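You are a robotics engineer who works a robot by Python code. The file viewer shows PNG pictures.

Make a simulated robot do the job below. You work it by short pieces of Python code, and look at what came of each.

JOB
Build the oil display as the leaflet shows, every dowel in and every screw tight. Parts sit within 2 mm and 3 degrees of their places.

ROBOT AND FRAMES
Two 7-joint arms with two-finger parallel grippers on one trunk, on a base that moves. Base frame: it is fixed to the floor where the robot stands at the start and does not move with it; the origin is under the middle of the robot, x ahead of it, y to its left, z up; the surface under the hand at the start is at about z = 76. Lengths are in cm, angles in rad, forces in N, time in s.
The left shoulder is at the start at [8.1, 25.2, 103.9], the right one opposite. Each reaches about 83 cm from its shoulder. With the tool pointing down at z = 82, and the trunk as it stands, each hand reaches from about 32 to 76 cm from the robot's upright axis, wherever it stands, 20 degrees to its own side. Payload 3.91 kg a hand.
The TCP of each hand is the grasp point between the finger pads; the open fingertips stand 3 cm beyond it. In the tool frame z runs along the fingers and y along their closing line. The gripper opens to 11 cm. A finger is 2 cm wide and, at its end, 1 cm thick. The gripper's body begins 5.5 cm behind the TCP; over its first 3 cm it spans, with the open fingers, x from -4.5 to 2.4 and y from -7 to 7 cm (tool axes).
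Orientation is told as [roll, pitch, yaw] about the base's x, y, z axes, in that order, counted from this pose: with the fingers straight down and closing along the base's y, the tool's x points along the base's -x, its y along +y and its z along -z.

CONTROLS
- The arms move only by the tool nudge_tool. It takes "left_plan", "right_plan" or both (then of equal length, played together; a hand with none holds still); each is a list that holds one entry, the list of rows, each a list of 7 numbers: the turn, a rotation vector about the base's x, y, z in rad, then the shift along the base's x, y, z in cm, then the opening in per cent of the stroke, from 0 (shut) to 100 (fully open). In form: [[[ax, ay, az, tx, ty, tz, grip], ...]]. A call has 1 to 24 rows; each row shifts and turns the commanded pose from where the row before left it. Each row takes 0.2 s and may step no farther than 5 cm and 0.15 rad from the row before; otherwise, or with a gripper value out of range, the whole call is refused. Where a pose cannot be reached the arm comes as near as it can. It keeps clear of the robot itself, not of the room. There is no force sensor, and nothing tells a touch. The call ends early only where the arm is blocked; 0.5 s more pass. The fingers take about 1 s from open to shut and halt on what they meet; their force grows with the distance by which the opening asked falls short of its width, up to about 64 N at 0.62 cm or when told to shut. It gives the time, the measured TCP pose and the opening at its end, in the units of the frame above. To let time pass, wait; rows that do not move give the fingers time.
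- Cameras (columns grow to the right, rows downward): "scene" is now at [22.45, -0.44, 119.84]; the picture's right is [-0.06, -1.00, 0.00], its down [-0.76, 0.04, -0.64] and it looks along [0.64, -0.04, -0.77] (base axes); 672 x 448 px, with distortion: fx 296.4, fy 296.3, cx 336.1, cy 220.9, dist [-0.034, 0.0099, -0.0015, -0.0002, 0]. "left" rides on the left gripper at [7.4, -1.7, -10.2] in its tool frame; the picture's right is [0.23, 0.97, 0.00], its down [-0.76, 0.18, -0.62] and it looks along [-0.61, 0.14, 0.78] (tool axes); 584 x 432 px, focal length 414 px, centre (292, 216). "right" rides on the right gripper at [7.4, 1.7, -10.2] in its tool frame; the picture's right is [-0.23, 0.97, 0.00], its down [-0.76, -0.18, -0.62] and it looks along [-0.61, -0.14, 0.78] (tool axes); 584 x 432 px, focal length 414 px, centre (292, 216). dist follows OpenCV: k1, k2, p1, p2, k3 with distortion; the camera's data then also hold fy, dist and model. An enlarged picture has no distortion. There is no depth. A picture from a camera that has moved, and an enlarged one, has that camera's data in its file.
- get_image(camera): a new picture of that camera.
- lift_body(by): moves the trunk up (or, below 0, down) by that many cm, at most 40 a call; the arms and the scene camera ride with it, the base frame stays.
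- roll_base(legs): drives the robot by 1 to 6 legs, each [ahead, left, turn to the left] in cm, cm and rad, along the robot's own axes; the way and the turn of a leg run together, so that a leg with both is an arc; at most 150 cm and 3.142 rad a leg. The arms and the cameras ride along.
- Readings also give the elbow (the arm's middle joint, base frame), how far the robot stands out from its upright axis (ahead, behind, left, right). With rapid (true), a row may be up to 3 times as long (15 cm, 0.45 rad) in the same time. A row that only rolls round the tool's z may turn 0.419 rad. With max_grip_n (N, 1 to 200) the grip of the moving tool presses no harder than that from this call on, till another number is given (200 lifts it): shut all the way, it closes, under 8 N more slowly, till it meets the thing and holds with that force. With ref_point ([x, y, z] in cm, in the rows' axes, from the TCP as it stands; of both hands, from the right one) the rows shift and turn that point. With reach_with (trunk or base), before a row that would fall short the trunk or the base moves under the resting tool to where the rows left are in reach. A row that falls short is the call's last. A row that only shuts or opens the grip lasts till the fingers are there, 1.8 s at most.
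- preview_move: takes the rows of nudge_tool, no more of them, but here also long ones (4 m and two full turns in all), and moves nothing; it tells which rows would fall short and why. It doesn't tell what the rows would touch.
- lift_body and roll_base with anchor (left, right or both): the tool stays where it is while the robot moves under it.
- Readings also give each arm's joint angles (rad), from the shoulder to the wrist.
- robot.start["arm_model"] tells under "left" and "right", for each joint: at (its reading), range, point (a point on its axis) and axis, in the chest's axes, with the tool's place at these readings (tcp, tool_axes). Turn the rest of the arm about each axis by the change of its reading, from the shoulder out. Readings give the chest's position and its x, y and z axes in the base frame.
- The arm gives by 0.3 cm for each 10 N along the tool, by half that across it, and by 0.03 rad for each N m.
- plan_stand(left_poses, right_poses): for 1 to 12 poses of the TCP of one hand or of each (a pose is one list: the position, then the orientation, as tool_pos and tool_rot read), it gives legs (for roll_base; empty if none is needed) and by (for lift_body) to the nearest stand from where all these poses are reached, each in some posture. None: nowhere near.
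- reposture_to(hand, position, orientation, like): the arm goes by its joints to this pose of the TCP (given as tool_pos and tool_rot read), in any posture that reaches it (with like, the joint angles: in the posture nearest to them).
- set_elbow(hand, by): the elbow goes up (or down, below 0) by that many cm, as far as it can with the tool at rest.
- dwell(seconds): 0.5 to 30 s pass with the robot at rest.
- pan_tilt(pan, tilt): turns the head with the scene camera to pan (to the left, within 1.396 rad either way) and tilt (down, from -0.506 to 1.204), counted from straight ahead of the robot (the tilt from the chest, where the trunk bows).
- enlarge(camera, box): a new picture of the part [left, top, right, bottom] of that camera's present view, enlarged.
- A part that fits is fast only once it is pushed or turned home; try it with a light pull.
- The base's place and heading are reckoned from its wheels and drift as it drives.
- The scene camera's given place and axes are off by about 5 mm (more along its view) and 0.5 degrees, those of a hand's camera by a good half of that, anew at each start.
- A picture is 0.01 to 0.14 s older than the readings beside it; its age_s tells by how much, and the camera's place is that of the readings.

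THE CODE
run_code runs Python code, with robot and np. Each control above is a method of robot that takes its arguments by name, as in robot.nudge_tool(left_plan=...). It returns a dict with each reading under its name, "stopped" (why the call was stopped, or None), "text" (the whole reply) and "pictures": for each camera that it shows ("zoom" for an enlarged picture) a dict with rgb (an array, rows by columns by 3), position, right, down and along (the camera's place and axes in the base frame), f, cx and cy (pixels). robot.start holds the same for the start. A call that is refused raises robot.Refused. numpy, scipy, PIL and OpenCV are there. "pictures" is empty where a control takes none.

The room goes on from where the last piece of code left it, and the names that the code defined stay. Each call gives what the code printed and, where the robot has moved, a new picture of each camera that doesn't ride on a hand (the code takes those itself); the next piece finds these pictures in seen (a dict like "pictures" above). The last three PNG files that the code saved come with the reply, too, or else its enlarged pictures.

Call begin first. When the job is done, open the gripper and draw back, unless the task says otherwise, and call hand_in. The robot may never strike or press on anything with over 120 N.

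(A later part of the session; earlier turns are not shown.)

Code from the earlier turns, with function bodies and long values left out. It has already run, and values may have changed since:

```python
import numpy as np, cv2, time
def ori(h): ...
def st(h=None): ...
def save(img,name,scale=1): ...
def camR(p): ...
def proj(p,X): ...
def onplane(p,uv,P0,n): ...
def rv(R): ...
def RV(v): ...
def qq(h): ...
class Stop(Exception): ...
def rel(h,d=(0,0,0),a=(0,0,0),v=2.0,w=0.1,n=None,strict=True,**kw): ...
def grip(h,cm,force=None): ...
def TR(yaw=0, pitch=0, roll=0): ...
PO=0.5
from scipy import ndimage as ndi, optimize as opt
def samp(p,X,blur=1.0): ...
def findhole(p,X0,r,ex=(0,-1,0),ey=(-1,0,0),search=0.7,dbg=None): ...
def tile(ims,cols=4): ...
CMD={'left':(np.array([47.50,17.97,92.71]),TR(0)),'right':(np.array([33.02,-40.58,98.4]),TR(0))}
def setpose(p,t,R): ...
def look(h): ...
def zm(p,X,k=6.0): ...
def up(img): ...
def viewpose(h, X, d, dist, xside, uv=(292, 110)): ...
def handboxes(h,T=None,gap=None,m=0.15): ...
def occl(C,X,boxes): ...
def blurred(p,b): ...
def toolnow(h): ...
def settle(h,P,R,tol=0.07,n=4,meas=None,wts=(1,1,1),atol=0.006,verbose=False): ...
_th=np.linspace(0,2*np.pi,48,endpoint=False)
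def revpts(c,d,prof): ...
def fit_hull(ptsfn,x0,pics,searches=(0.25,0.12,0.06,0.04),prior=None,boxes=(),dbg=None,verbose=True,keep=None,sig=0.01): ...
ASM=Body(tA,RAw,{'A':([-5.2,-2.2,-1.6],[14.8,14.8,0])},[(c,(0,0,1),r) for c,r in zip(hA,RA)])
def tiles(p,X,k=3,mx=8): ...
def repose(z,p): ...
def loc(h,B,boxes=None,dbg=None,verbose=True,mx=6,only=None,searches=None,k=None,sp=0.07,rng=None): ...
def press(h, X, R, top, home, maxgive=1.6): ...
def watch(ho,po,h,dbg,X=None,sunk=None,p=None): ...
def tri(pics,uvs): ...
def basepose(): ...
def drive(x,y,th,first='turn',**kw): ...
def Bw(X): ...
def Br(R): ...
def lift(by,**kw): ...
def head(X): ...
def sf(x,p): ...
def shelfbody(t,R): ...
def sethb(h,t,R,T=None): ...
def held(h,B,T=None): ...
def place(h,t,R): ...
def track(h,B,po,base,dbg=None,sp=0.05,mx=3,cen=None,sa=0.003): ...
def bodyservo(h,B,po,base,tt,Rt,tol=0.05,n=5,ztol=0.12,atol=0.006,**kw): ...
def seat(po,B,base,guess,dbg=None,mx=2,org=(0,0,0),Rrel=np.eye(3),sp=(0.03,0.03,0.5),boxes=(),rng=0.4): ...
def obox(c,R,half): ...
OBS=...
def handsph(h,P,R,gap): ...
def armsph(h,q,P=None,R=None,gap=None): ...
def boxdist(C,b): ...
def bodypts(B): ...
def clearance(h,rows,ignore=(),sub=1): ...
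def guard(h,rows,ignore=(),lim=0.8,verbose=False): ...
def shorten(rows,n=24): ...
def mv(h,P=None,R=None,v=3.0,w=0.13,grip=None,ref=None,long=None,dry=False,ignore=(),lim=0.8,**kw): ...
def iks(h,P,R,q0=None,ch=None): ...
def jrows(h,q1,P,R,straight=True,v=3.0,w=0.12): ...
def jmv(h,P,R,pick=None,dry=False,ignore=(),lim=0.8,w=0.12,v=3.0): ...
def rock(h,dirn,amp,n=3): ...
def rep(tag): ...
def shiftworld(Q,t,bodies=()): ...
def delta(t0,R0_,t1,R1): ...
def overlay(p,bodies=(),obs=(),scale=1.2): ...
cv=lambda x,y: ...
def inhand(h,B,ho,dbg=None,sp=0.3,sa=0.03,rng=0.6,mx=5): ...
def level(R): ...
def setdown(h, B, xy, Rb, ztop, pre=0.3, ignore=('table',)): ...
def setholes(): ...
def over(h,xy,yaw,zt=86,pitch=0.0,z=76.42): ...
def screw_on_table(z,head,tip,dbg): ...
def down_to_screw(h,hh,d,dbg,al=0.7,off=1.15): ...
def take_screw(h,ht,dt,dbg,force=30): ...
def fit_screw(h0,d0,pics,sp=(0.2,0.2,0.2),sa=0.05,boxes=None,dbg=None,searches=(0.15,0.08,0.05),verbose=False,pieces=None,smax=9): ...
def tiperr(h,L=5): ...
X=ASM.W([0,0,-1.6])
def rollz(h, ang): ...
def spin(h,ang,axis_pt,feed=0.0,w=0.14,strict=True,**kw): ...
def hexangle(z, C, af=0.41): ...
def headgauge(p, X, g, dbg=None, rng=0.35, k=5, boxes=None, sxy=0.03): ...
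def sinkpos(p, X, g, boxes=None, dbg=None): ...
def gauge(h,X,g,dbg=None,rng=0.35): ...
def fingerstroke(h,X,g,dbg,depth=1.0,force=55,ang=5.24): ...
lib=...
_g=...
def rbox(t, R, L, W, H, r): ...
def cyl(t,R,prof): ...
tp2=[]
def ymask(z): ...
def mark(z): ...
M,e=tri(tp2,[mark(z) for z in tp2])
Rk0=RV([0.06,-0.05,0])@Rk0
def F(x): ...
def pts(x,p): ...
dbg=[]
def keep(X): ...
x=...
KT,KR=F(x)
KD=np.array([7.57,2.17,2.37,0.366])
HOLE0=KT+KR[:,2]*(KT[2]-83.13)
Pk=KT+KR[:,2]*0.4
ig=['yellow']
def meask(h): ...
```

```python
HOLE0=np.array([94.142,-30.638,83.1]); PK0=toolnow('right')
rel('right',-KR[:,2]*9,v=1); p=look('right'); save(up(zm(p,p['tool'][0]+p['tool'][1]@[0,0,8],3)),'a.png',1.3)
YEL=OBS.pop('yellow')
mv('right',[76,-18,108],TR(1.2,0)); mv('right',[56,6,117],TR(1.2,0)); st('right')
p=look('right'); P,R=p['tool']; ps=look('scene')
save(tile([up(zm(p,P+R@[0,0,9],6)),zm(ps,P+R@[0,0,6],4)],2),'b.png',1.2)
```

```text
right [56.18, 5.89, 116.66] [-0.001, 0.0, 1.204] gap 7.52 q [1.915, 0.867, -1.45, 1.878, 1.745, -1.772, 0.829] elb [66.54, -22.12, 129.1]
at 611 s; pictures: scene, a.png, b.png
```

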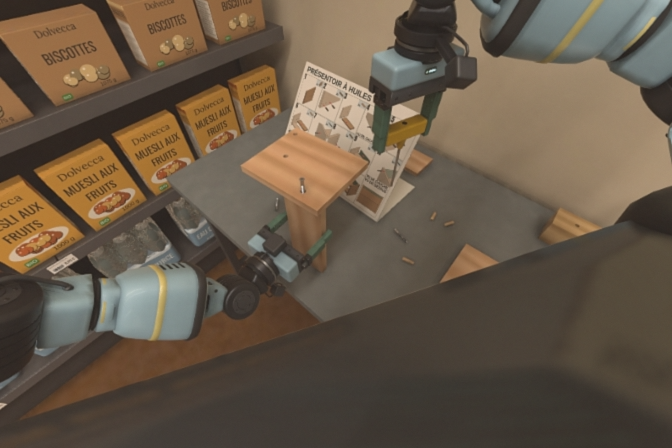

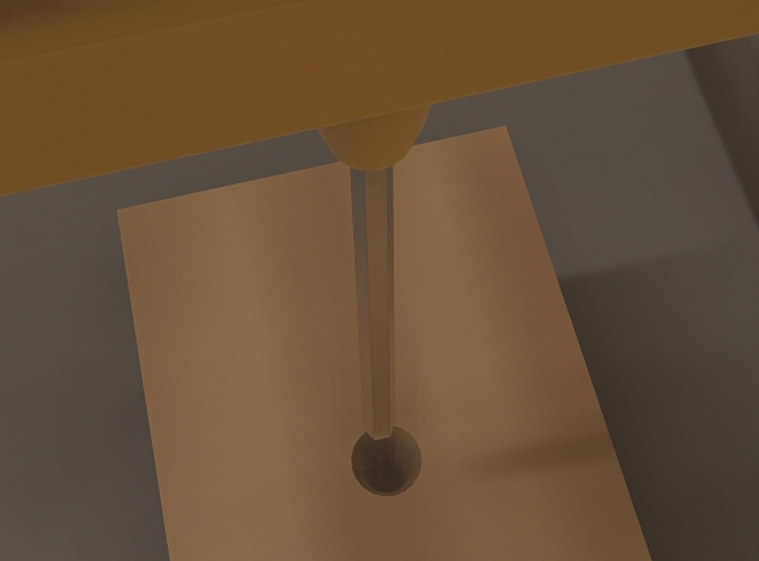

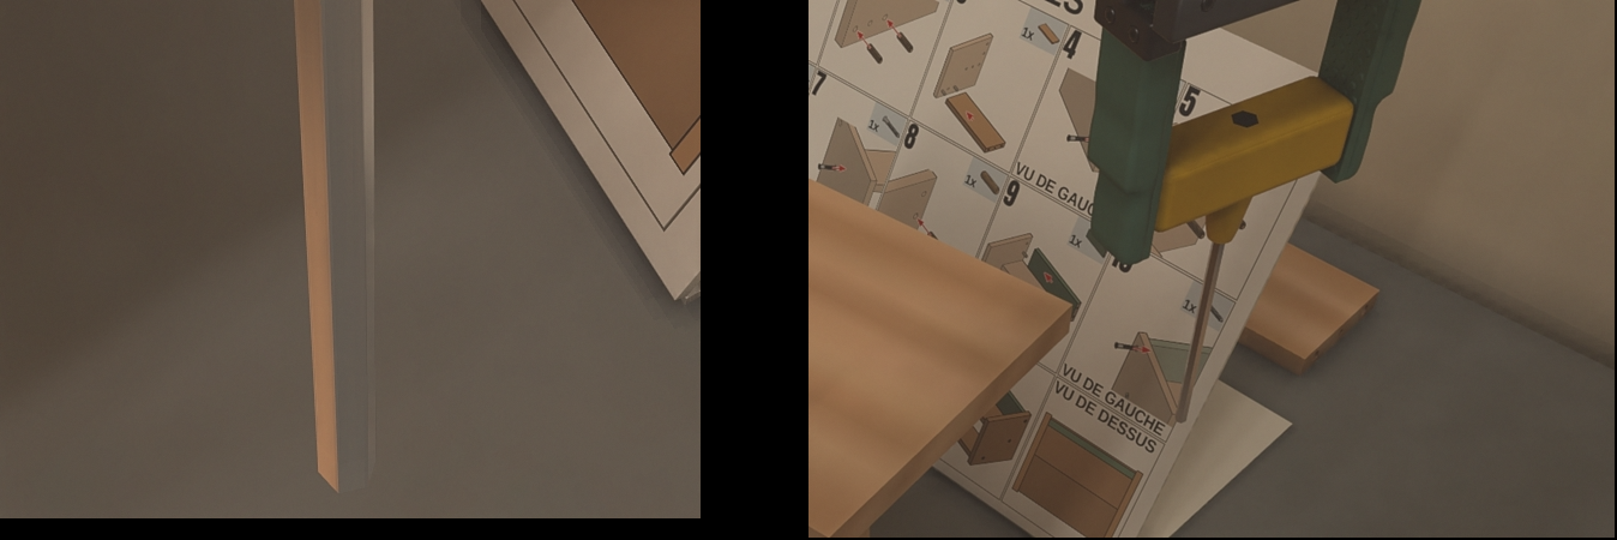

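```python
lib = r'''
_h=np.radians(30+60*np.arange(6))
def hexpts(t,R,s0,s1,af=0.4):
    ring=np.c_[np.cos(_h),np.sin(_h),np.zeros(6)]*af/np.sqrt(3)
    return t+np.vstack([ring+[0,0,s0],ring+[0,0,s1]])@R.T
def keyworld(T):
    t,Q=KEY['T']; return T[0]+T[1]@t,T[1]@Q
def keytip(T):
    t,R=keyworld(T); return t+R[:,2]*KEY['L']
def fit_key(T,pics,dbg=None,freeL=False,sp=0.08,sa=0.01,searches=(0.15,0.08,0.04),smax=99,boxes=None,handle=True):
    t0,R0_=keyworld(T); L0=KEY['L']
    F=lambda x:(t0+R0_@x[:3],R0_@RV(x[3:6]),L0+x[6])
    def pts(x,p):
        t,R,L=F(x); return ([rbox(t,R,*KD)] if handle else [])+[hexpts(t,R,4.5,L)]
    def keep(X): s=(X-t0)@R0_[:,2]; return (s<3)|((s>5.2)&(s<smax))
    x=fit_hull(pts,np.zeros(7),pics,searches,prior=lambda x:x/[sp,sp/3,sp,sa/3,sa,sa/3,0.3 if freeL else 0.002],boxes=handboxes('right',T,m=0.1) if boxes is None else boxes,dbg=dbg,keep=keep,verbose=False)
    t,R,L=F(x); return ((t-T[0])@T[1],T[1].T@R),L
'''
open('lib26.py','w').write(lib); exec(lib)
z=zm(p,P+R@[0,0,9],6); Xt=onplane(z,(584-352/1.2,432-491/1.2),P+R@[0.2,0,0],R[:,0]); print((Xt-P)@R)
KEY={'T':(np.array([0,0.03,-0.35]),np.eye(3)),'L':((Xt-P)@R)[2]+0.35}
zs=[zm(p,P+R@[0,0,1],1.5),zm(p,P+R@[0,0,9.5],6)]; dbg=[]
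KEY['T'],KEY['L']=fit_key(p['tool'],zs,dbg,freeL=True); print(KEY,rv(KEY['T'][1]),fit_hull.q); KEY['pics']=zs
Hd=X+[0,0,3.13]; Rv=TR(1.7,0); tt=keytip((np.zeros(3),Rv))
mv('right',[54,9,120],Rv); mv('right',Hd+[0,0,2]-tt,Rv,v=2); st('right')
save(tile([up(i) for i in dbg],2),'a.png')
```

```text
[ 0.2    0.079 13.082]
{'T': (array([ 0.022,  0.047, -0.221]), array([[ 1.   ,  0.001, -0.004],
       [-0.001,  1.   ,  0.002],
       [ 0.004, -0.002,  1.   ]])), 'L': np.float64(13.380971357318051)} [-0.002 -0.004 -0.001] 0.9301204819277108
right [46.61, 18.96, 119.56] [-0.001, 0.001, 1.701] gap 7.52 q [1.946, 0.384, -1.442, 1.471, 1.733, -1.789, 0.414] elb [59.67, -8.09, 131.56]
at 614 s; pictures: scene, a.png
```

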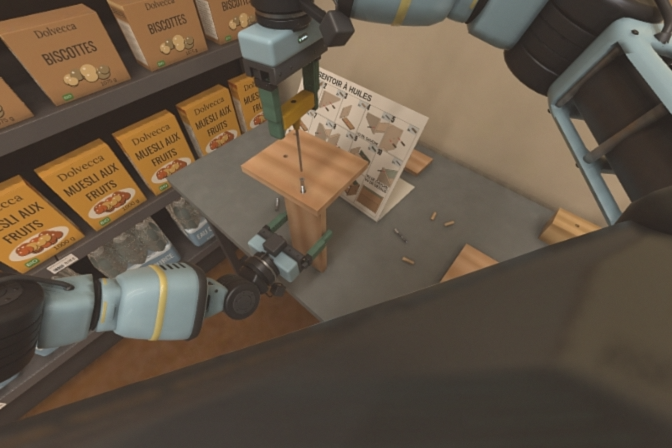

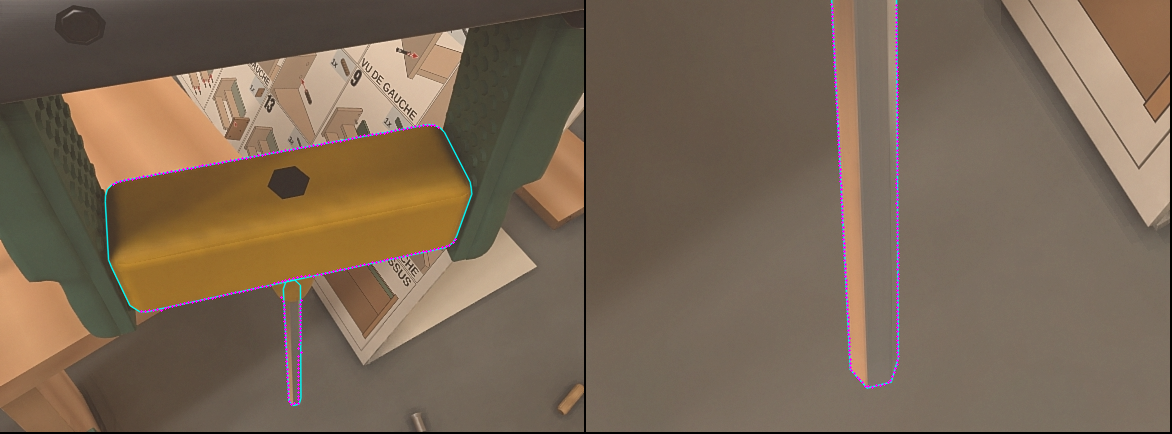

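```python
def keyboxes(T):
    t,R=keyworld(T); return [(t,R,np.array([-1.2,-3.9,-0.1]),np.array([1.2,3.9,2.5])),(t,R,np.array([-.75,-.75,2.4]),np.array([.75,.75,4.5])),(t,R,np.array([-.25,-.26,4.4]),np.array([.25,.26,KEY['L']+0.02]))]
T,pr=inhand('left',ASM,'right'); X=ASM.W([0,0,-1.6]); print(X)
T=pr['tool']; dbg=[]
ps=loc('scene',ASM,boxes=keyboxes(T),mx=4,dbg=None)
zs=zm(ps,keytip(T)+[0,0,1.5],6)
C1_,a=headgauge(pr,X,3.12,dbg,boxes=keyboxes(T),sxy=0.02); C2_,a2=headgauge(ps,X,3.12,dbg,k=6,boxes=keyboxes(T),sxy=0.02)
KT_,L=fit_key(T,[repose(z,pr) for z in KEY['pics']]+[zs],dbg,freeL=True); print(KT_[0],rv(KT_[1]),L,fit_hull.q,'tip',KT_[0]+KT_[1][:,2]*L,'before',KEY['T'][0]+KEY['T'][1][:,2]*KEY['L'])
save(tile(dbg[:2]+dbg[3:],2),'a.png',1.1)
```

```text
fitbody segs 3 holes 0 med 0.0021 inl 0.99 x [-0.004  0.004  0.003 -0.035 -0.004 -0.052] sd [0.144 0.3   0.219]
  slip [ 0.004  0.037 -0.058] [-0.004  0.004  0.003] tilt [-0.006 -0.   ]
[ 46.553  18.955 101.342]
fitbody segs 29 holes 2 med 0.0062 inl 0.96 x [ 0.008  0.016 -0.005  0.653 -0.095  0.213] sd [0.011 0.012 0.018]
   head [0.026 0.008 3.479] hex 43 deg q 1.00 1.13
   head [ 0.002 -0.002  3.116] hex 42 deg q 0.91 1.03
[-0.026  0.044 -0.18 ] [-0.004  0.01  -0.002] 12.925769383768728 0.8423005565862709 tip [ 0.105  0.092 12.745] before [-0.03   0.069 13.16 ]
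at 614 s; pictures: a.png
```

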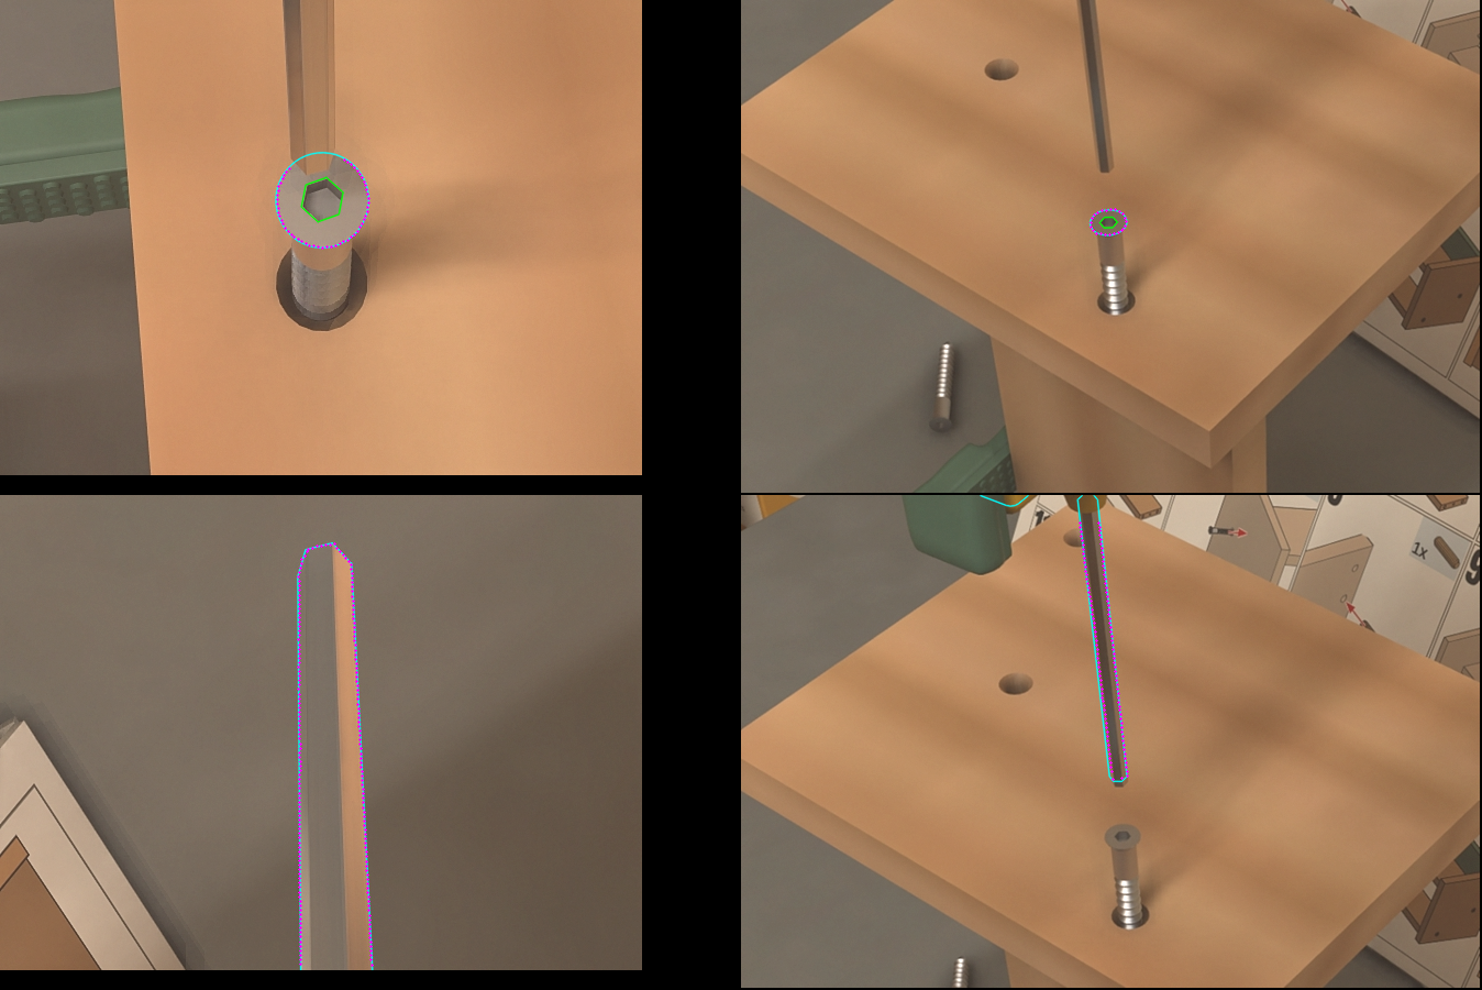

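```python
lib = r'''
def keyboxes(T,m=0.0):
    t,R=keyworld(T); return [(t,R,np.array([-1.2,-3.9,-0.1]),np.array([1.2,3.9,2.5])),(t,R,np.array([-.75,-.75,2.4]),np.array([.75,.75,4.5])),(t,R,np.array([-.24,-.26,4.4]),np.array([.24,.26,KEY['L']+0.05]))]
def findhead(p,C,boxes,dbg=None,rng=0.3,k=6,hexa=True,r=0.5):
    # the head's middle in the plane z=C[2]
    z=zm(p,C,k); U=np.c_[np.cos(_th),np.sin(_th),0*_th]; g=np.arange(-rng,rng+1e-6,0.02)
    vis=~occl(p['position'],C+U*r,boxes); U=U[vis] if vis.sum()>12 else U
    D=np.stack(np.meshgrid(g,g,[0.]),-1).reshape(-1,1,3); Q=C+D
    sc=np.sqrt(np.linalg.norm(samp(z,Q+U*(r+0.015))-samp(z,Q+U*(r-0.015)),axis=-1)).mean(1); C0=Q[sc.argmax(),0]; d_=[]
    x=fit_hull(lambda x,p:[revpts(C0+np.r_[x,0],[0,0,-1],[(0,r)])],np.zeros(2),[z],(0.035,0.025),prior=lambda x:x/0.1,boxes=boxes,dbg=d_,verbose=False)
    C1=C0+np.r_[x,0]; q=fit_hull.q; a=None; im=d_[0]
    if hexa:
        a,sh,qa=hexangle(z,C1); hx=C1+np.c_[np.cos(a+np.pi/6+np.arange(6)*np.pi/3),np.sin(a+np.pi/6+np.arange(6)*np.pi/3),np.zeros(6)]*0.237
        cv2.polylines(im,[np.round((proj(z,hx)-PO)*16).astype(np.int32)],True,(0,255,0),1,cv2.LINE_AA,4)
    if dbg is not None: dbg.append(up(im) if p['cam']!='scene' else im)
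    return C1,a,q,z
def shiftcam(p,d):
    q=dict(p); setpose(q,p['position']+d,camR(p))
    if 'tool' in p: q['tool']=(p['tool'][0]+d,p['tool'][1])
    return q
'''
open('lib27.py','w').write(lib); exec(lib)
X=X+[0,0,101.42-X[2]]; ASM.t[2]+=101.42-ASM.W([0,0,-1.6])[2]
ps=loc('scene',ASM,boxes=keyboxes(T),mx=4); C=X+[0,0,3.12]; dbg=[]
Cs,_,q,_=findhead(ps,C,keyboxes(T),dbg,hexa=False); ps=shiftcam(ps,C-Cs); print(Cs-C,q)
pr=look('right'); Cr,a,q,_=findhead(pr,C,keyboxes(pr['tool']),dbg); print(Cr-C,np.degrees(a),q); pr=shiftcam(pr,C-Cr); T=pr['tool']
zs=zm(ps,keytip(T)+[0,0,1.5],6)
KT_,L=fit_key(T,[repose(z,pr) for z in KEY['pics']]+[zs],dbg,freeL=True); print(KT_[0],rv(KT_[1]),L,fit_hull.q,'tip',KT_[0]+KT_[1][:,2]*L,'before',KEY['T'][0]+KEY['T'][1][:,2]*KEY['L'])
save(tile(dbg[:2]+dbg[3:],2),'a.png',1.1)
```

```text
fitbody segs 28 holes 2 med 0.0062 inl 0.95 x [ 0.008  0.016 -0.005  0.651 -0.098  0.132] sd [0.011 0.012 0.02 ]
[-0.007 -0.005  0.   ] 0.9565217391304348
[0.038 0.092 0.   ] 42.0 1.0
[-0.01   0.045 -0.191] [-0.003  0.004 -0.002] 13.1211722573397 0.7884972170686456 tip [ 0.043  0.081 12.93 ] before [-0.03   0.069 13.16 ]
at 614 s; pictures: a.png
```

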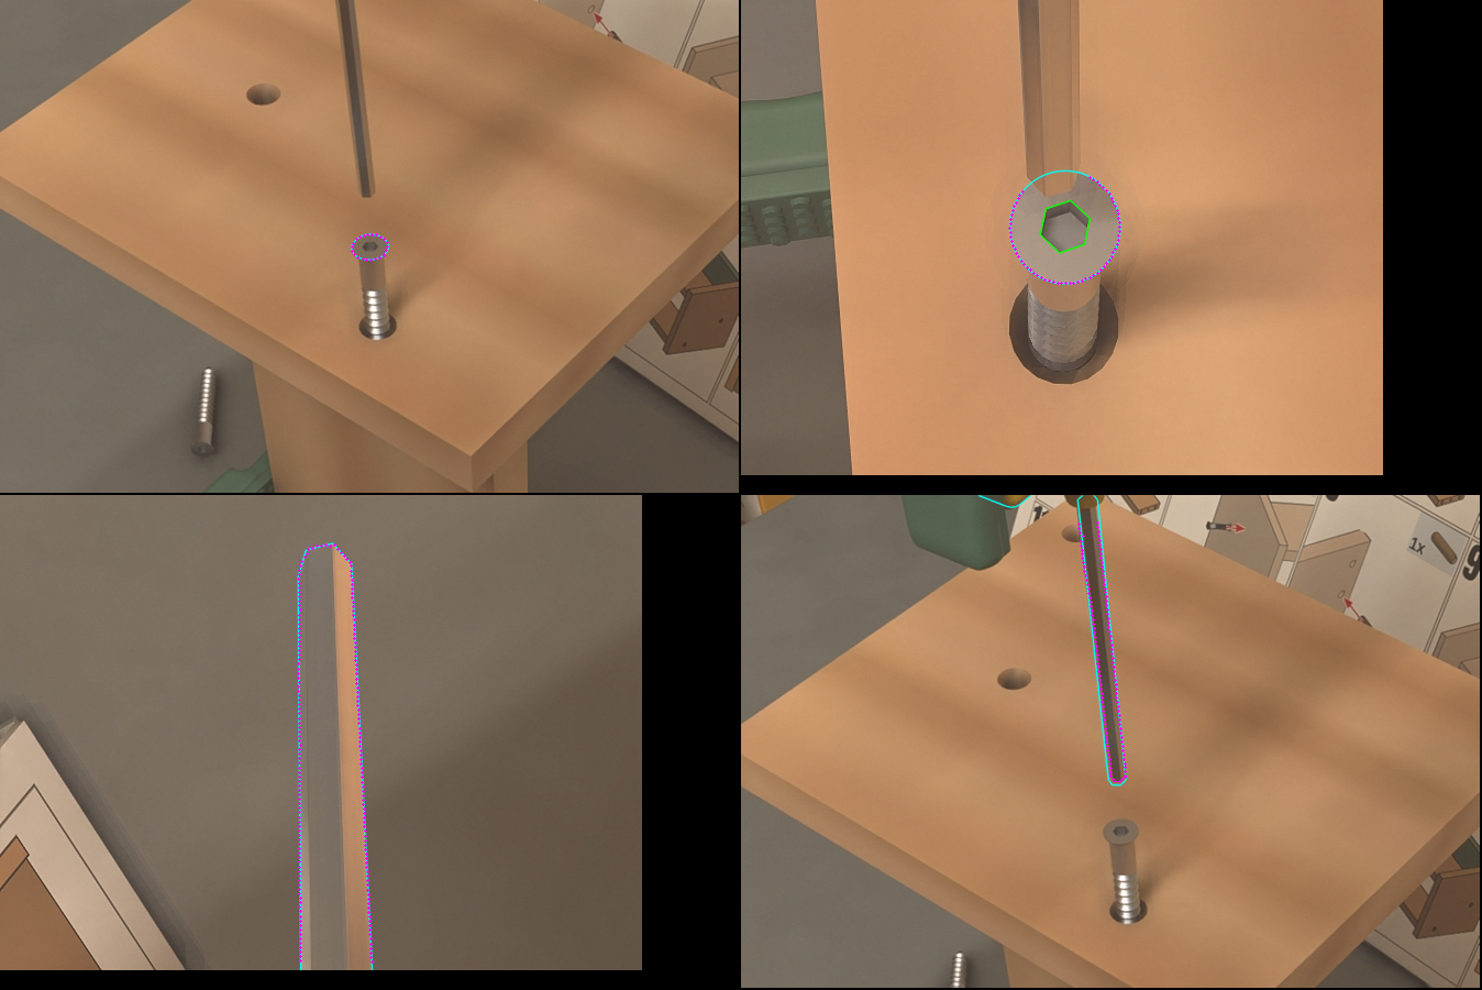

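```python
KEY['T']=(np.array([0.005,0.046,-0.2]),RV([-0.0025,0.0,-0.001])); KEY['L']=13.25
KEY['T'],_=fit_key(pr['tool'],[repose(z,pr) for z in KEY['pics']]); print(KEY['T'][0],rv(KEY['T'][1]),'tip',keytip((np.zeros(3),np.eye(3))))
lib = r'''
def keyerr(C,dbg=None,hexa=True,rng=0.3):
    p=look('right'); T=p['tool']; Cr,a,q,z=findhead(p,C,keyboxes(T),dbg,hexa=hexa,rng=rng); t,R=keyworld(T); tip=t+R[:,2]*KEY['L']
    ka=np.arctan2(R[1,0],R[0,0]); da=None if a is None else (a-ka+np.pi/6)%(np.pi/3)-np.pi/6
    return dict(e=Cr-tip,da=da,tilt=np.cross(R[:,2],[0,0,-1]),q=q,tip=tip,T=T,C=Cr,a=a,z=z,ka=ka)
def keymove(m,d,a=(0,0,0),v=0.5):
    a=np.array(a,float); rel('right',np.array(d)-np.cross(a,m['tip']-m['T'][0]),a,v=v)
'''
open('lib28.py','w').write(lib); exec(lib)
yaw=np.arctan2(-ori('right')[1,0],-ori('right')[0,0]); rollz('right',np.radians(282)-yaw); st('right')
dbg=[]
for k in range(6):
    m=keyerr(C,dbg,hexa=k==0); e=m['e']+[0,0,0.25]; print(e,m['da'],m['tilt'],m['q'])
    if np.hypot(*e[:2])<0.035 and abs(e[2])<0.1: break
    keymove(m,e*(1 if k==0 else 0.7),m['tilt']*(np.linalg.norm(m['tilt'])>0.01)+[0,0,m['da'] or 0])
save(tile([dbg[0],dbg[-1],zm(ps,C,6)],3),'a.png',0.85)
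```

```text
[ 0.009  0.044 -0.209] [-0.002 -0.    -0.002] tip [ 0.007  0.076 13.041]
right [46.43, 18.69, 119.48] [-0.005, -0.001, -1.361] gap 7.52 q [1.925, 0.384, -1.412, 1.478, 1.719, -1.805, -2.798] elb [59.76, -8.17, 130.94]
[ 0.274  0.265 -1.639] -0.001498701359285759 [ 0.001 -0.002  0.   ] 1.0
[-0.161 -0.216 -0.077] None [-0.    -0.002 -0.   ] 1.0
[-0.035 -0.106 -0.047] None [-0. -0. -0.] 1.0
[ 0.09  -0.007  0.067] None [-0.    -0.001 -0.   ] 1.0
[-0.049  0.068 -0.071] None [ 0.001 -0.001  0.   ] 1.0
[-0.074  0.016  0.065] None [-0.    -0.001 -0.   ] 1.0
at 621 s; pictures: scene, a.png
```

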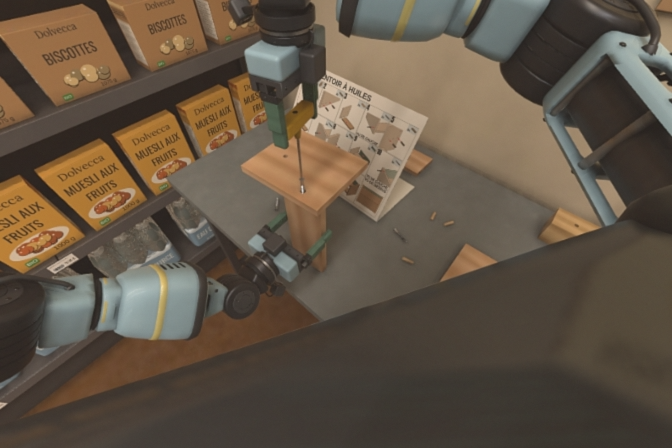

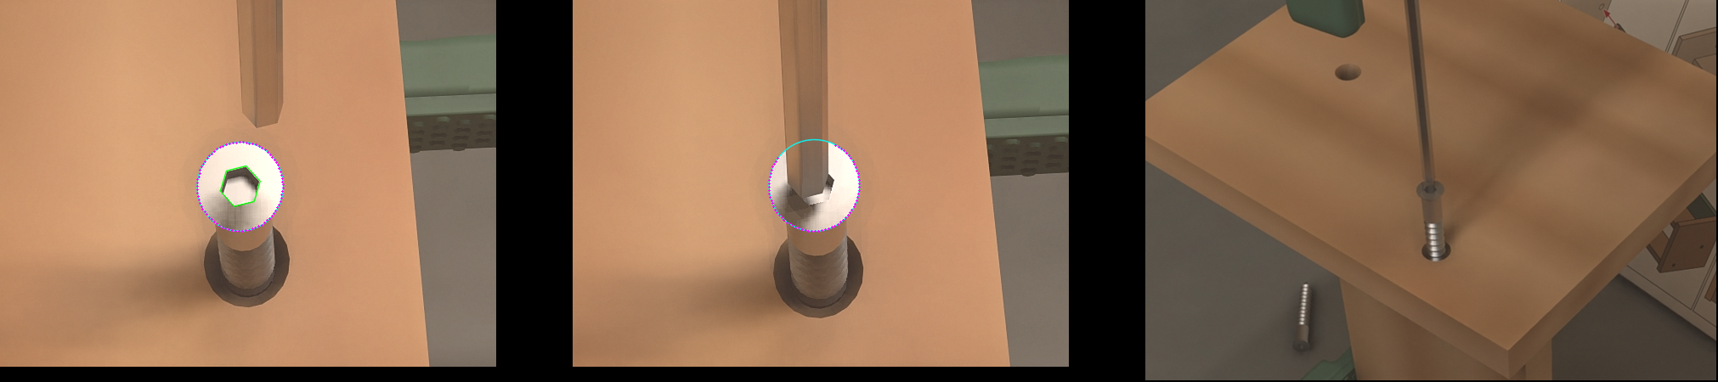

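```python
off=toolnow('right')[0]-CMD['right'][0]; dbg=[]
for s in (0.3,0.2,0.2):
    rel('right',(0,0,-s),v=0.2); m=keyerr(C,dbg,hexa=False); print('e',m['e'],'give',m['T'][0]-CMD['right'][0]-off,m['tilt'])
    dbg.append(cv2.resize(zm(ps,C,6)['rgb'][124:324,236:436],(432,432)))
save(tile(dbg,2),'a.png',0.85)
```

```text
e [ 0.032  0.015 -0.008] give [-0.006  0.026  0.112] [ 0.001 -0.001  0.   ]
e [0.08  0.052 0.223] give [-0.098  0.006  0.081] [ 0. -0.  0.]
e [-0.008  0.093  0.497] give [-0.095  0.087  0.007] [0.003 0.001 0.   ]
at 623 s; pictures: scene, a.png
```

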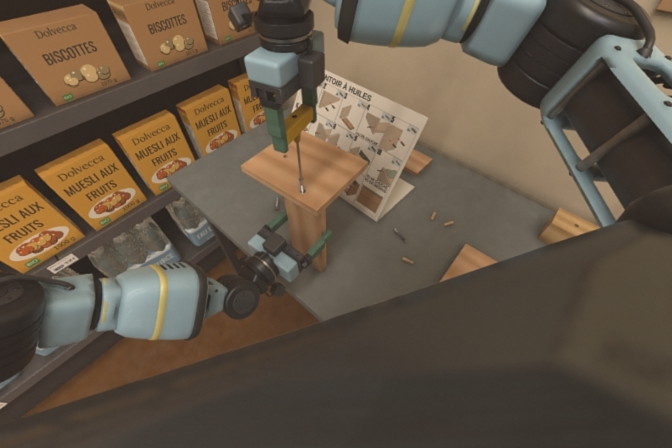

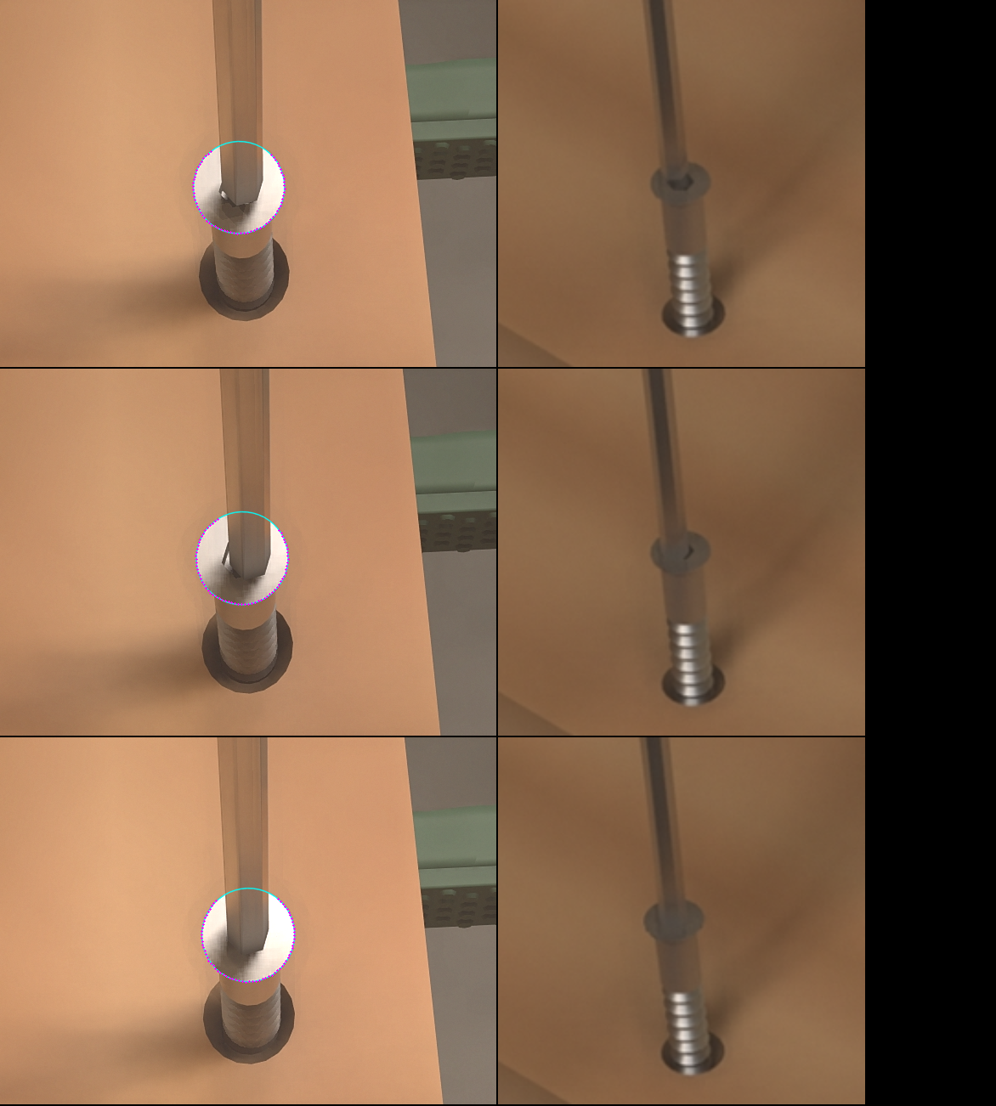

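```python
dbg=[]
for s in (0.2,0.2):
    rel('right',(0,0,-s),v=0.2); m=keyerr(C,dbg,hexa=False); print('e',m['e'],'give',m['T'][0]-CMD['right'][0]-off,m['tilt'])
def twist(h): return rv(ori(h)@CMD[h][1].T)[2]
ax=keytip(CMD['right']); print('tw',twist('right'),twist('left'))
for k in range(2):
    spin('right',-np.pi/3,ax,feed=0.05); m=keyerr(C,dbg,hexa=False,rng=0.4); print('e',m['e'],'give',m['T'][0]-CMD['right'][0]-off,m['tilt'],'tw',twist('right'),twist('left'),'head',m['C']-C)
save(tile(dbg,2),'a.png',0.85)
```

```text
e [-0.008  0.095  0.554] give [-0.101  0.095  0.15 ] [0.001 0.001 0.   ]
e [-0.008  0.089  0.542] give [-0.119  0.104  0.362] [-0.001  0.001  0.   ]
tw -0.0001439820609864945 -0.005685670286512989
e [0.104 0.066 0.654] give [-0.173  0.107  0.3  ] [-0.004  0.002  0.   ] tw 0.008060546294489686 -0.0036876554207923577 head [0.061 0.252 0.   ]
e [ 0.12  -0.06   0.665] give [-0.121  0.131  0.339] [-0.003 -0.005 -0.   ] tw 0.015053247845210173 -0.006682570103925434 head [0.067 0.144 0.   ]
at 628 s; pictures: scene, a.png
```

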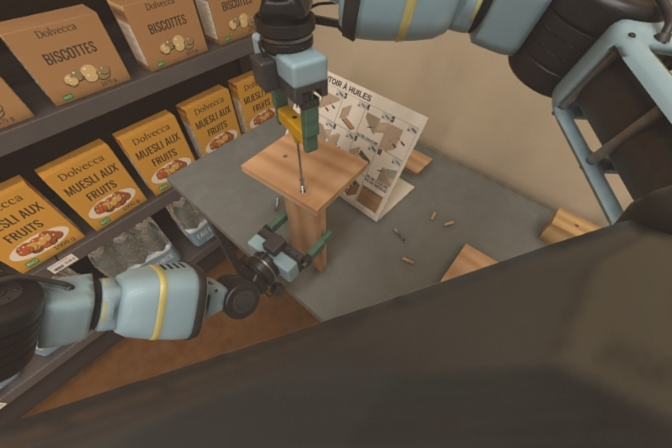

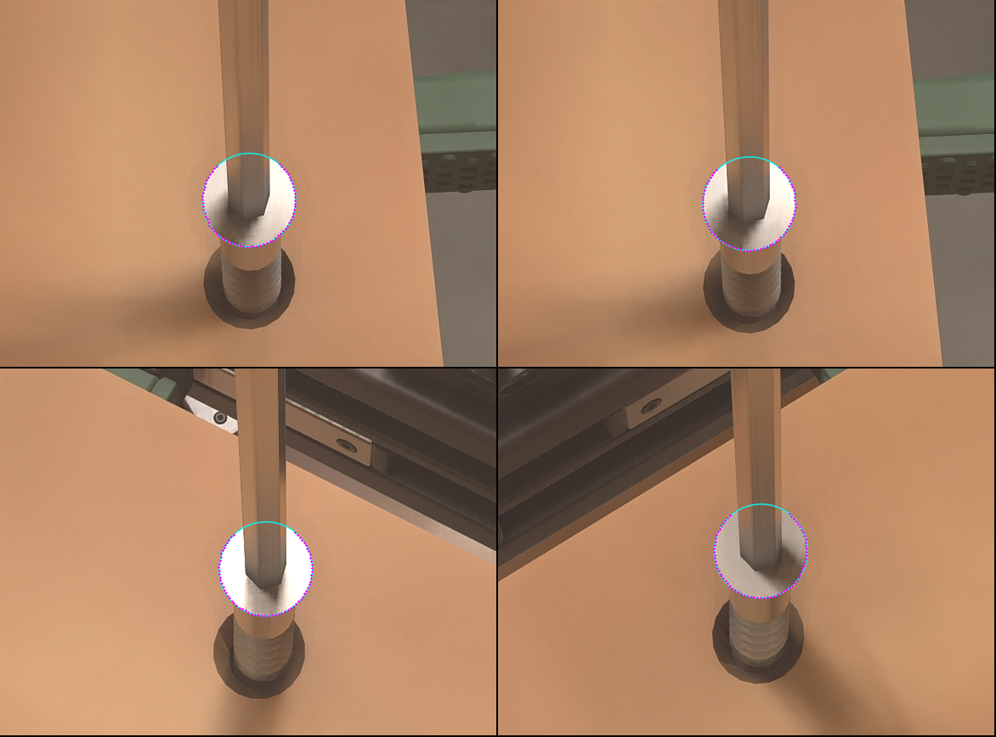

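```python
KEY['L']=13.0; KEY['T']=(np.array([0.0,0.044,-0.2]),RV([-0.002,0.006,-0.002]))
KEY['T'],_=fit_key(pr['tool'],[repose(z,pr) for z in KEY['pics']]); print('tip',keytip((np.zeros(3),np.eye(3))),fit_hull.q)
lib = r'''
SD=0.3
def twist(h): return rv(toolnow(h)[1]@CMD[h][1].T)[2]
def keyturn(ang,pre=0.3,w=0.14):
    T=toolnow('right'); g=(T[0]-CMD['right'][0]-SC['off'])[2]
    r=spin('right',-ang,keytip(CMD['right']),feed=0.3*ang/6.283+np.clip(pre-g,-0.15,0.15),w=w,strict=True); SC['ang']+=ang
    T=toolnow('right'); tip=keytip(T); SC['C']=np.r_[tip[:2],tip[2]+SD]; SC['give']=T[0]-CMD['right'][0]-SC['off']
    SC['tw']=rv(T[1]@CMD['right'][1].T)[2]-SC['tw0']; o=SC.get('vise'); SC['twl']=twist(o)-SC['twl0'] if o else 0
    print('  turned %4.0f head %.2f twist %.3f %.3f give'%(np.degrees(SC['ang']),SC['C'][2]-SC['z0'],SC['tw'],SC['twl']),SC['give'],'q7 %.2f'%qq('right')[6])
def keyout(up_=0.6):
    g=max(0,SC['give'][2]); rel('right',(0,0,0),(0,0,min(0.12,max(0,SC['tw']*1.5-SC['twl']))+0.015),n=1) if True else None
    rel('right',(0,0,g+SD+up_),v=0.3)
def keyin(dbg=None,tol=0.06,verbose=False):
    C=SC['C']
    for attempt in range(3):
        m=keyerr(C,dbg,rng=0.45); da=m['da']
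        if m['q']<0.6: raise Stop('head not found')
        hgt=-m['e'][2]; tilt=m['tilt']*(np.linalg.norm(m['tilt'])>0.01)
        keymove(m,m['e']+[0,0,0.2],tilt+[0,0,da if abs(da)>0.03 else 0]); C=m['C']
        for k in range(6):
            m=keyerr(C,None,hexa=False); e=m['e']+[0,0,0.2]
            if verbose: print('   ',e,m['q'])
            if np.hypot(*e[:2])<tol and e[2]<0.12: break
            keymove(m,e*[0.6,0.6,0.6])
        SC['off']=m['T'][0]-CMD['right'][0]; SC['tw0']=rv(m['T'][1]@CMD['right'][1].T)[2]
        if SC.get('vise'): SC['twl0']=twist(SC['vise'])
        rel('right',np.r_[e[:2]*0.6,m['e'][2]-SD-0.25],v=0.2)
        m=keyerr(C,None,hexa=False); SC['give']=m['T'][0]-CMD['right'][0]-SC['off']
        print('  seat: depth %.2f side %.2f da %.2f servo %d'%(m['e'][2],np.hypot(*m['e'][:2]),da,k),'give',SC['give'])
        if m['e'][2]>SD-0.14 and np.hypot(*m['e'][:2])<0.07: return m
        if dbg is not None: dbg.append(up(m['z']))
        rel('right',(0,0,max(0,SC['give'][2])+max(0,m['e'][2])+0.8),v=0.3)
    raise Stop('key not seated')
def rollback(qs=-2.35):
    # roll back by a whole number of sixths, to near the start of the wrist's travel
    n=np.floor((qq('right')[6]-(-2.88))/(np.pi/3)); 
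    if n>0: rollz('right',n*np.pi/3)
def stroke(maxang=5*np.pi/3,dbg=None):
    keyout(0.9); rollback(); keyin(dbg)
    keyturn(min(maxang,np.floor((2.9-qq('right')[6])/(np.pi/3))*np.pi/3))
'''
open('lib29.py','w').write(lib); exec(lib)
SC=dict(off=off,tw0=0,twl0=-0.005,vise='left',ang=2*np.pi/3,z0=X[2])
t0=time.time(); dbg=[]
try:
    keyturn(np.pi); stroke(dbg=dbg); stroke(dbg=dbg)
finally: save(tile(dbg,2),'a.png',0.85); print(time.time()-t0)
```

```text
tip [ 0.08   0.09  12.806] 0.935251798561151
  turned  300 head 2.87 twist 0.005 -0.005 give [-0.029  0.133  0.33 ] q7 2.39
  seat: depth 0.28 side 0.01 da 0.06 servo 5 give [0.05  0.108 0.27 ]
  turned  600 head 2.62 twist 0.010 -0.007 give [0.021 0.038 0.28 ] q7 2.31
  seat: depth 0.36 side 0.05 da -0.07 servo 3 give [-0.114  0.034  0.192]
  turned  840 head 2.37 twist 0.014 -0.008 give [-0.019  0.001  0.308] q7 2.35
75.23474502563477
at 665 s; pictures: scene, a.png
```

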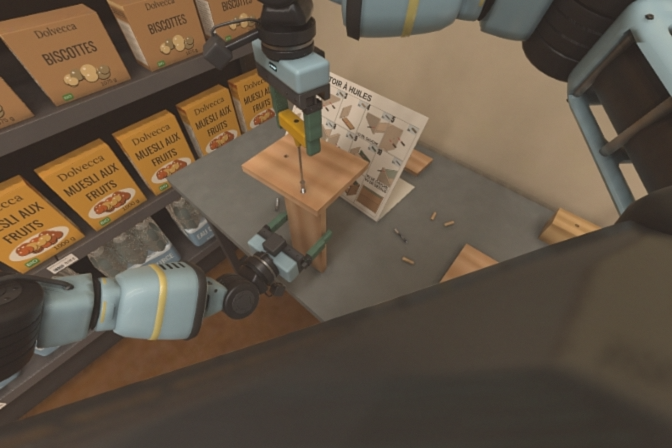

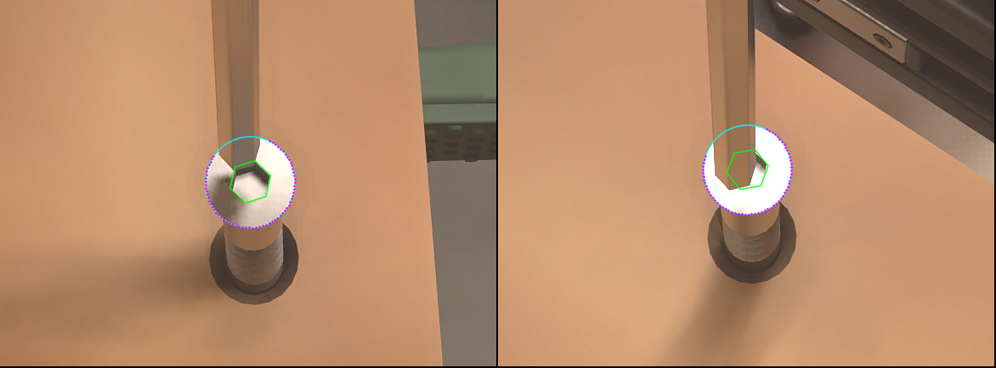

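```python
lib = r'''
def keyin(dbg=None,tol=0.07,verbose=False,hexa=False):
    C=SC['C']
    for attempt in range(3):
        use=hexa or attempt>0
        m=keyerr(C,dbg,rng=0.45,hexa=use); da=m['da'] if use else 0
        if m['q']<0.6: raise Stop('head not found')
        tilt=m['tilt']*(np.linalg.norm(m['tilt'])>0.01)
        keymove(m,m['e']+[0,0,0.2],tilt+[0,0,da if abs(da)>0.03 else 0]); C=m['C']
        for k in range(6):
            m=keyerr(C,None,hexa=False); e=m['e']+[0,0,0.2]
            if verbose: print('   ',e,m['q'])
            if (np.hypot(*e[:2])<tol and e[2]<0.15) or k==5: break
            keymove(m,e*[0.6,0.6,0.6])
        SC['off']=m['T'][0]-CMD['right'][0]; SC['tw0']=rv(m['T'][1]@CMD['right'][1].T)[2]
        if SC.get('vise'): SC['twl0']=twist(SC['vise'])
        rel('right',np.r_[e[:2]*0.6,m['e'][2]-SD-0.25],v=0.2)
        m=keyerr(C,None,hexa=False); SC['give']=m['T'][0]-CMD['right'][0]-SC['off']; SC['tw']=SC['twl']=0
        print('  seat: depth %.2f side %.2f da %.2f servo %d'%(m['e'][2],np.hypot(*m['e'][:2]),da,k),'give',SC['give'])
        if m['e'][2]>SD-0.15 and np.hypot(*m['e'][:2])<0.08: return m
        if dbg is not None: dbg.append(up(m['z']))
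        rel('right',(0,0,max(0,SC['give'][2])+max(0,m['e'][2])+1.5),v=0.3)
    raise Stop('key not seated')
def rollback():
    n=np.floor((qq('right')[6]+2.97)/(np.pi/3))
    if n>0: rollz('right',n*np.pi/3)
def stroke(maxang=5*np.pi/3,dbg=None):
    keyout(0.7); rollback(); keyin(dbg)
    keyturn(min(maxang,np.floor((2.95-qq('right')[6])/(np.pi/3))*np.pi/3))
'''
open('lib30.py','w').write(lib); exec(lib)
t0=time.time(); dbg=[]
try:
    for k in range(5):
        if SC['C'][2]-SC['z0']<0.8: break
        stroke(dbg=dbg)
finally: save(tile(dbg,3),'a.png',0.7); print(time.time()-t0)
```

```text
seat: depth 0.21 side 0.02 da 0.00 servo 1 give [0.079 0.046 0.341]
  turned 1140 head 2.19 twist 0.024 -0.011 give [0.1   0.032 0.273] q7 2.30
  seat: depth 0.32 side 0.02 da 0.00 servo 2 give [-0.075  0.042  0.229]
  turned 1380 head 1.96 twist 0.019 -0.011 give [-0.11   0.026  0.293] q7 2.25
  seat: depth 0.03 side 0.16 da 0.00 servo 0 give [0.119 0.059 0.521]
  seat: depth 0.26 side 0.01 da 0.04 servo 1 give [0.182 0.004 0.294]
  turned 1620 head 1.75 twist 0.016 -0.015 give [0.062 0.142 0.254] q7 2.16
  seat: depth 0.20 side 0.03 da 0.00 servo 2 give [-0.082  0.176  0.346]
  turned 1860 head 1.61 twist 0.023 -0.015 give [-0.031  0.142  0.26 ] q7 2.10
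  seat: depth 0.38 side 0.03 da 0.00 servo 1 give [ 0.047 -0.092  0.165]
  turned 2100 head 1.38 twist 0.023 -0.017 give [0.023 0.056 0.355] q7 2.05
146.6894187927246
at 739 s; pictures: scene, a.png
```

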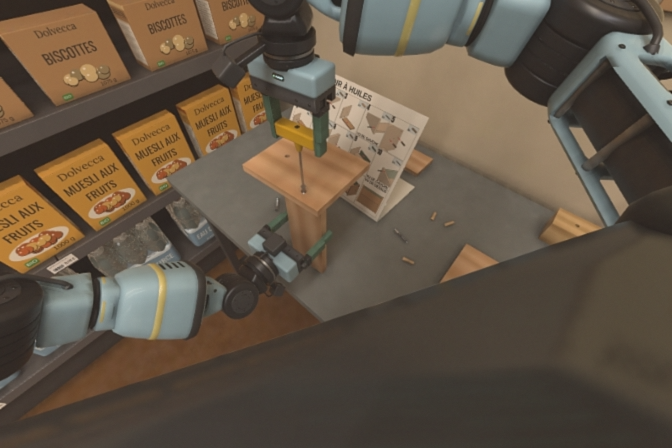

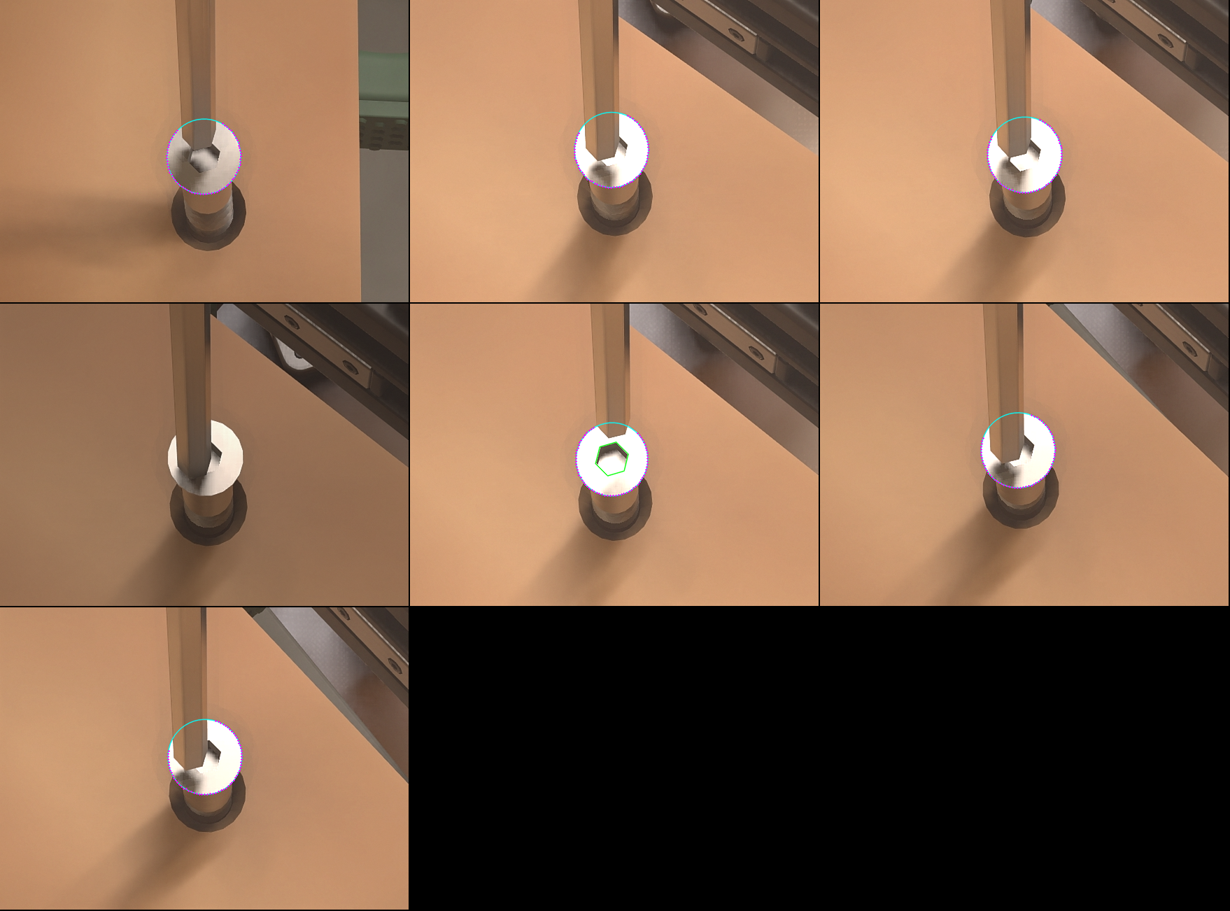

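```python
lib = r'''
def stroke(dbg=None,stop=0.3):
    keyout(0.7); rollback(); keyin(dbg)
    left=(SC['h0']-SC['ang']*0.3/6.283-stop)/0.3*6.283
    keyturn(max(0.1,min(left,2.85-qq('right')[6])))
def hleft(): return SC['h0']-SC['ang']*0.3/6.283
'''
open('lib31.py','w').write(lib); exec(lib)
SC['h0']=3.12
t0=time.time(); dbg=[]
try:
    for k in range(5):
        if hleft()<0.33: break
        stroke(dbg=dbg)
finally: save(tile(dbg+[zm(ps,X,6)],3),'a.png',0.7); print(time.time()-t0,hleft())
```

```text
seat: depth 0.28 side 0.01 da 0.00 servo 1 give [-0.054  0.03   0.272]
  turned 2389 head 1.14 twist 0.020 -0.018 give [-0.119  0.025  0.279] q7 2.83
  seat: depth 0.25 side 0.02 da 0.00 servo 3 give [-0.049 -0.067  0.302]
  turned 2692 head 0.91 twist 0.033 -0.022 give [ 0.001 -0.012  0.269] q7 2.80
  seat: depth 0.29 side 0.01 da 0.00 servo 0 give [-0.034  0.081  0.256]
  turned 2997 head 0.74 twist 0.033 -0.023 give [-0.089  0.053  0.373] q7 2.81
  seat: depth 0.39 side 0.03 da 0.00 servo 0 give [-0.05   0.011  0.165]
  turned 3302 head 0.36 twist 0.035 -0.027 give [-0.16  -0.03   0.262] q7 2.81
  seat: depth 0.26 side 0.02 da 0.00 servo 2 give [0.16  0.014 0.291]
  turned 3384 head 0.37 twist 0.036 -0.024 give [ 0.06  -0.085  0.338] q7 -1.10
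145.3799557685852 0.30000000000000027
at 813 s; pictures: scene, a.png
```

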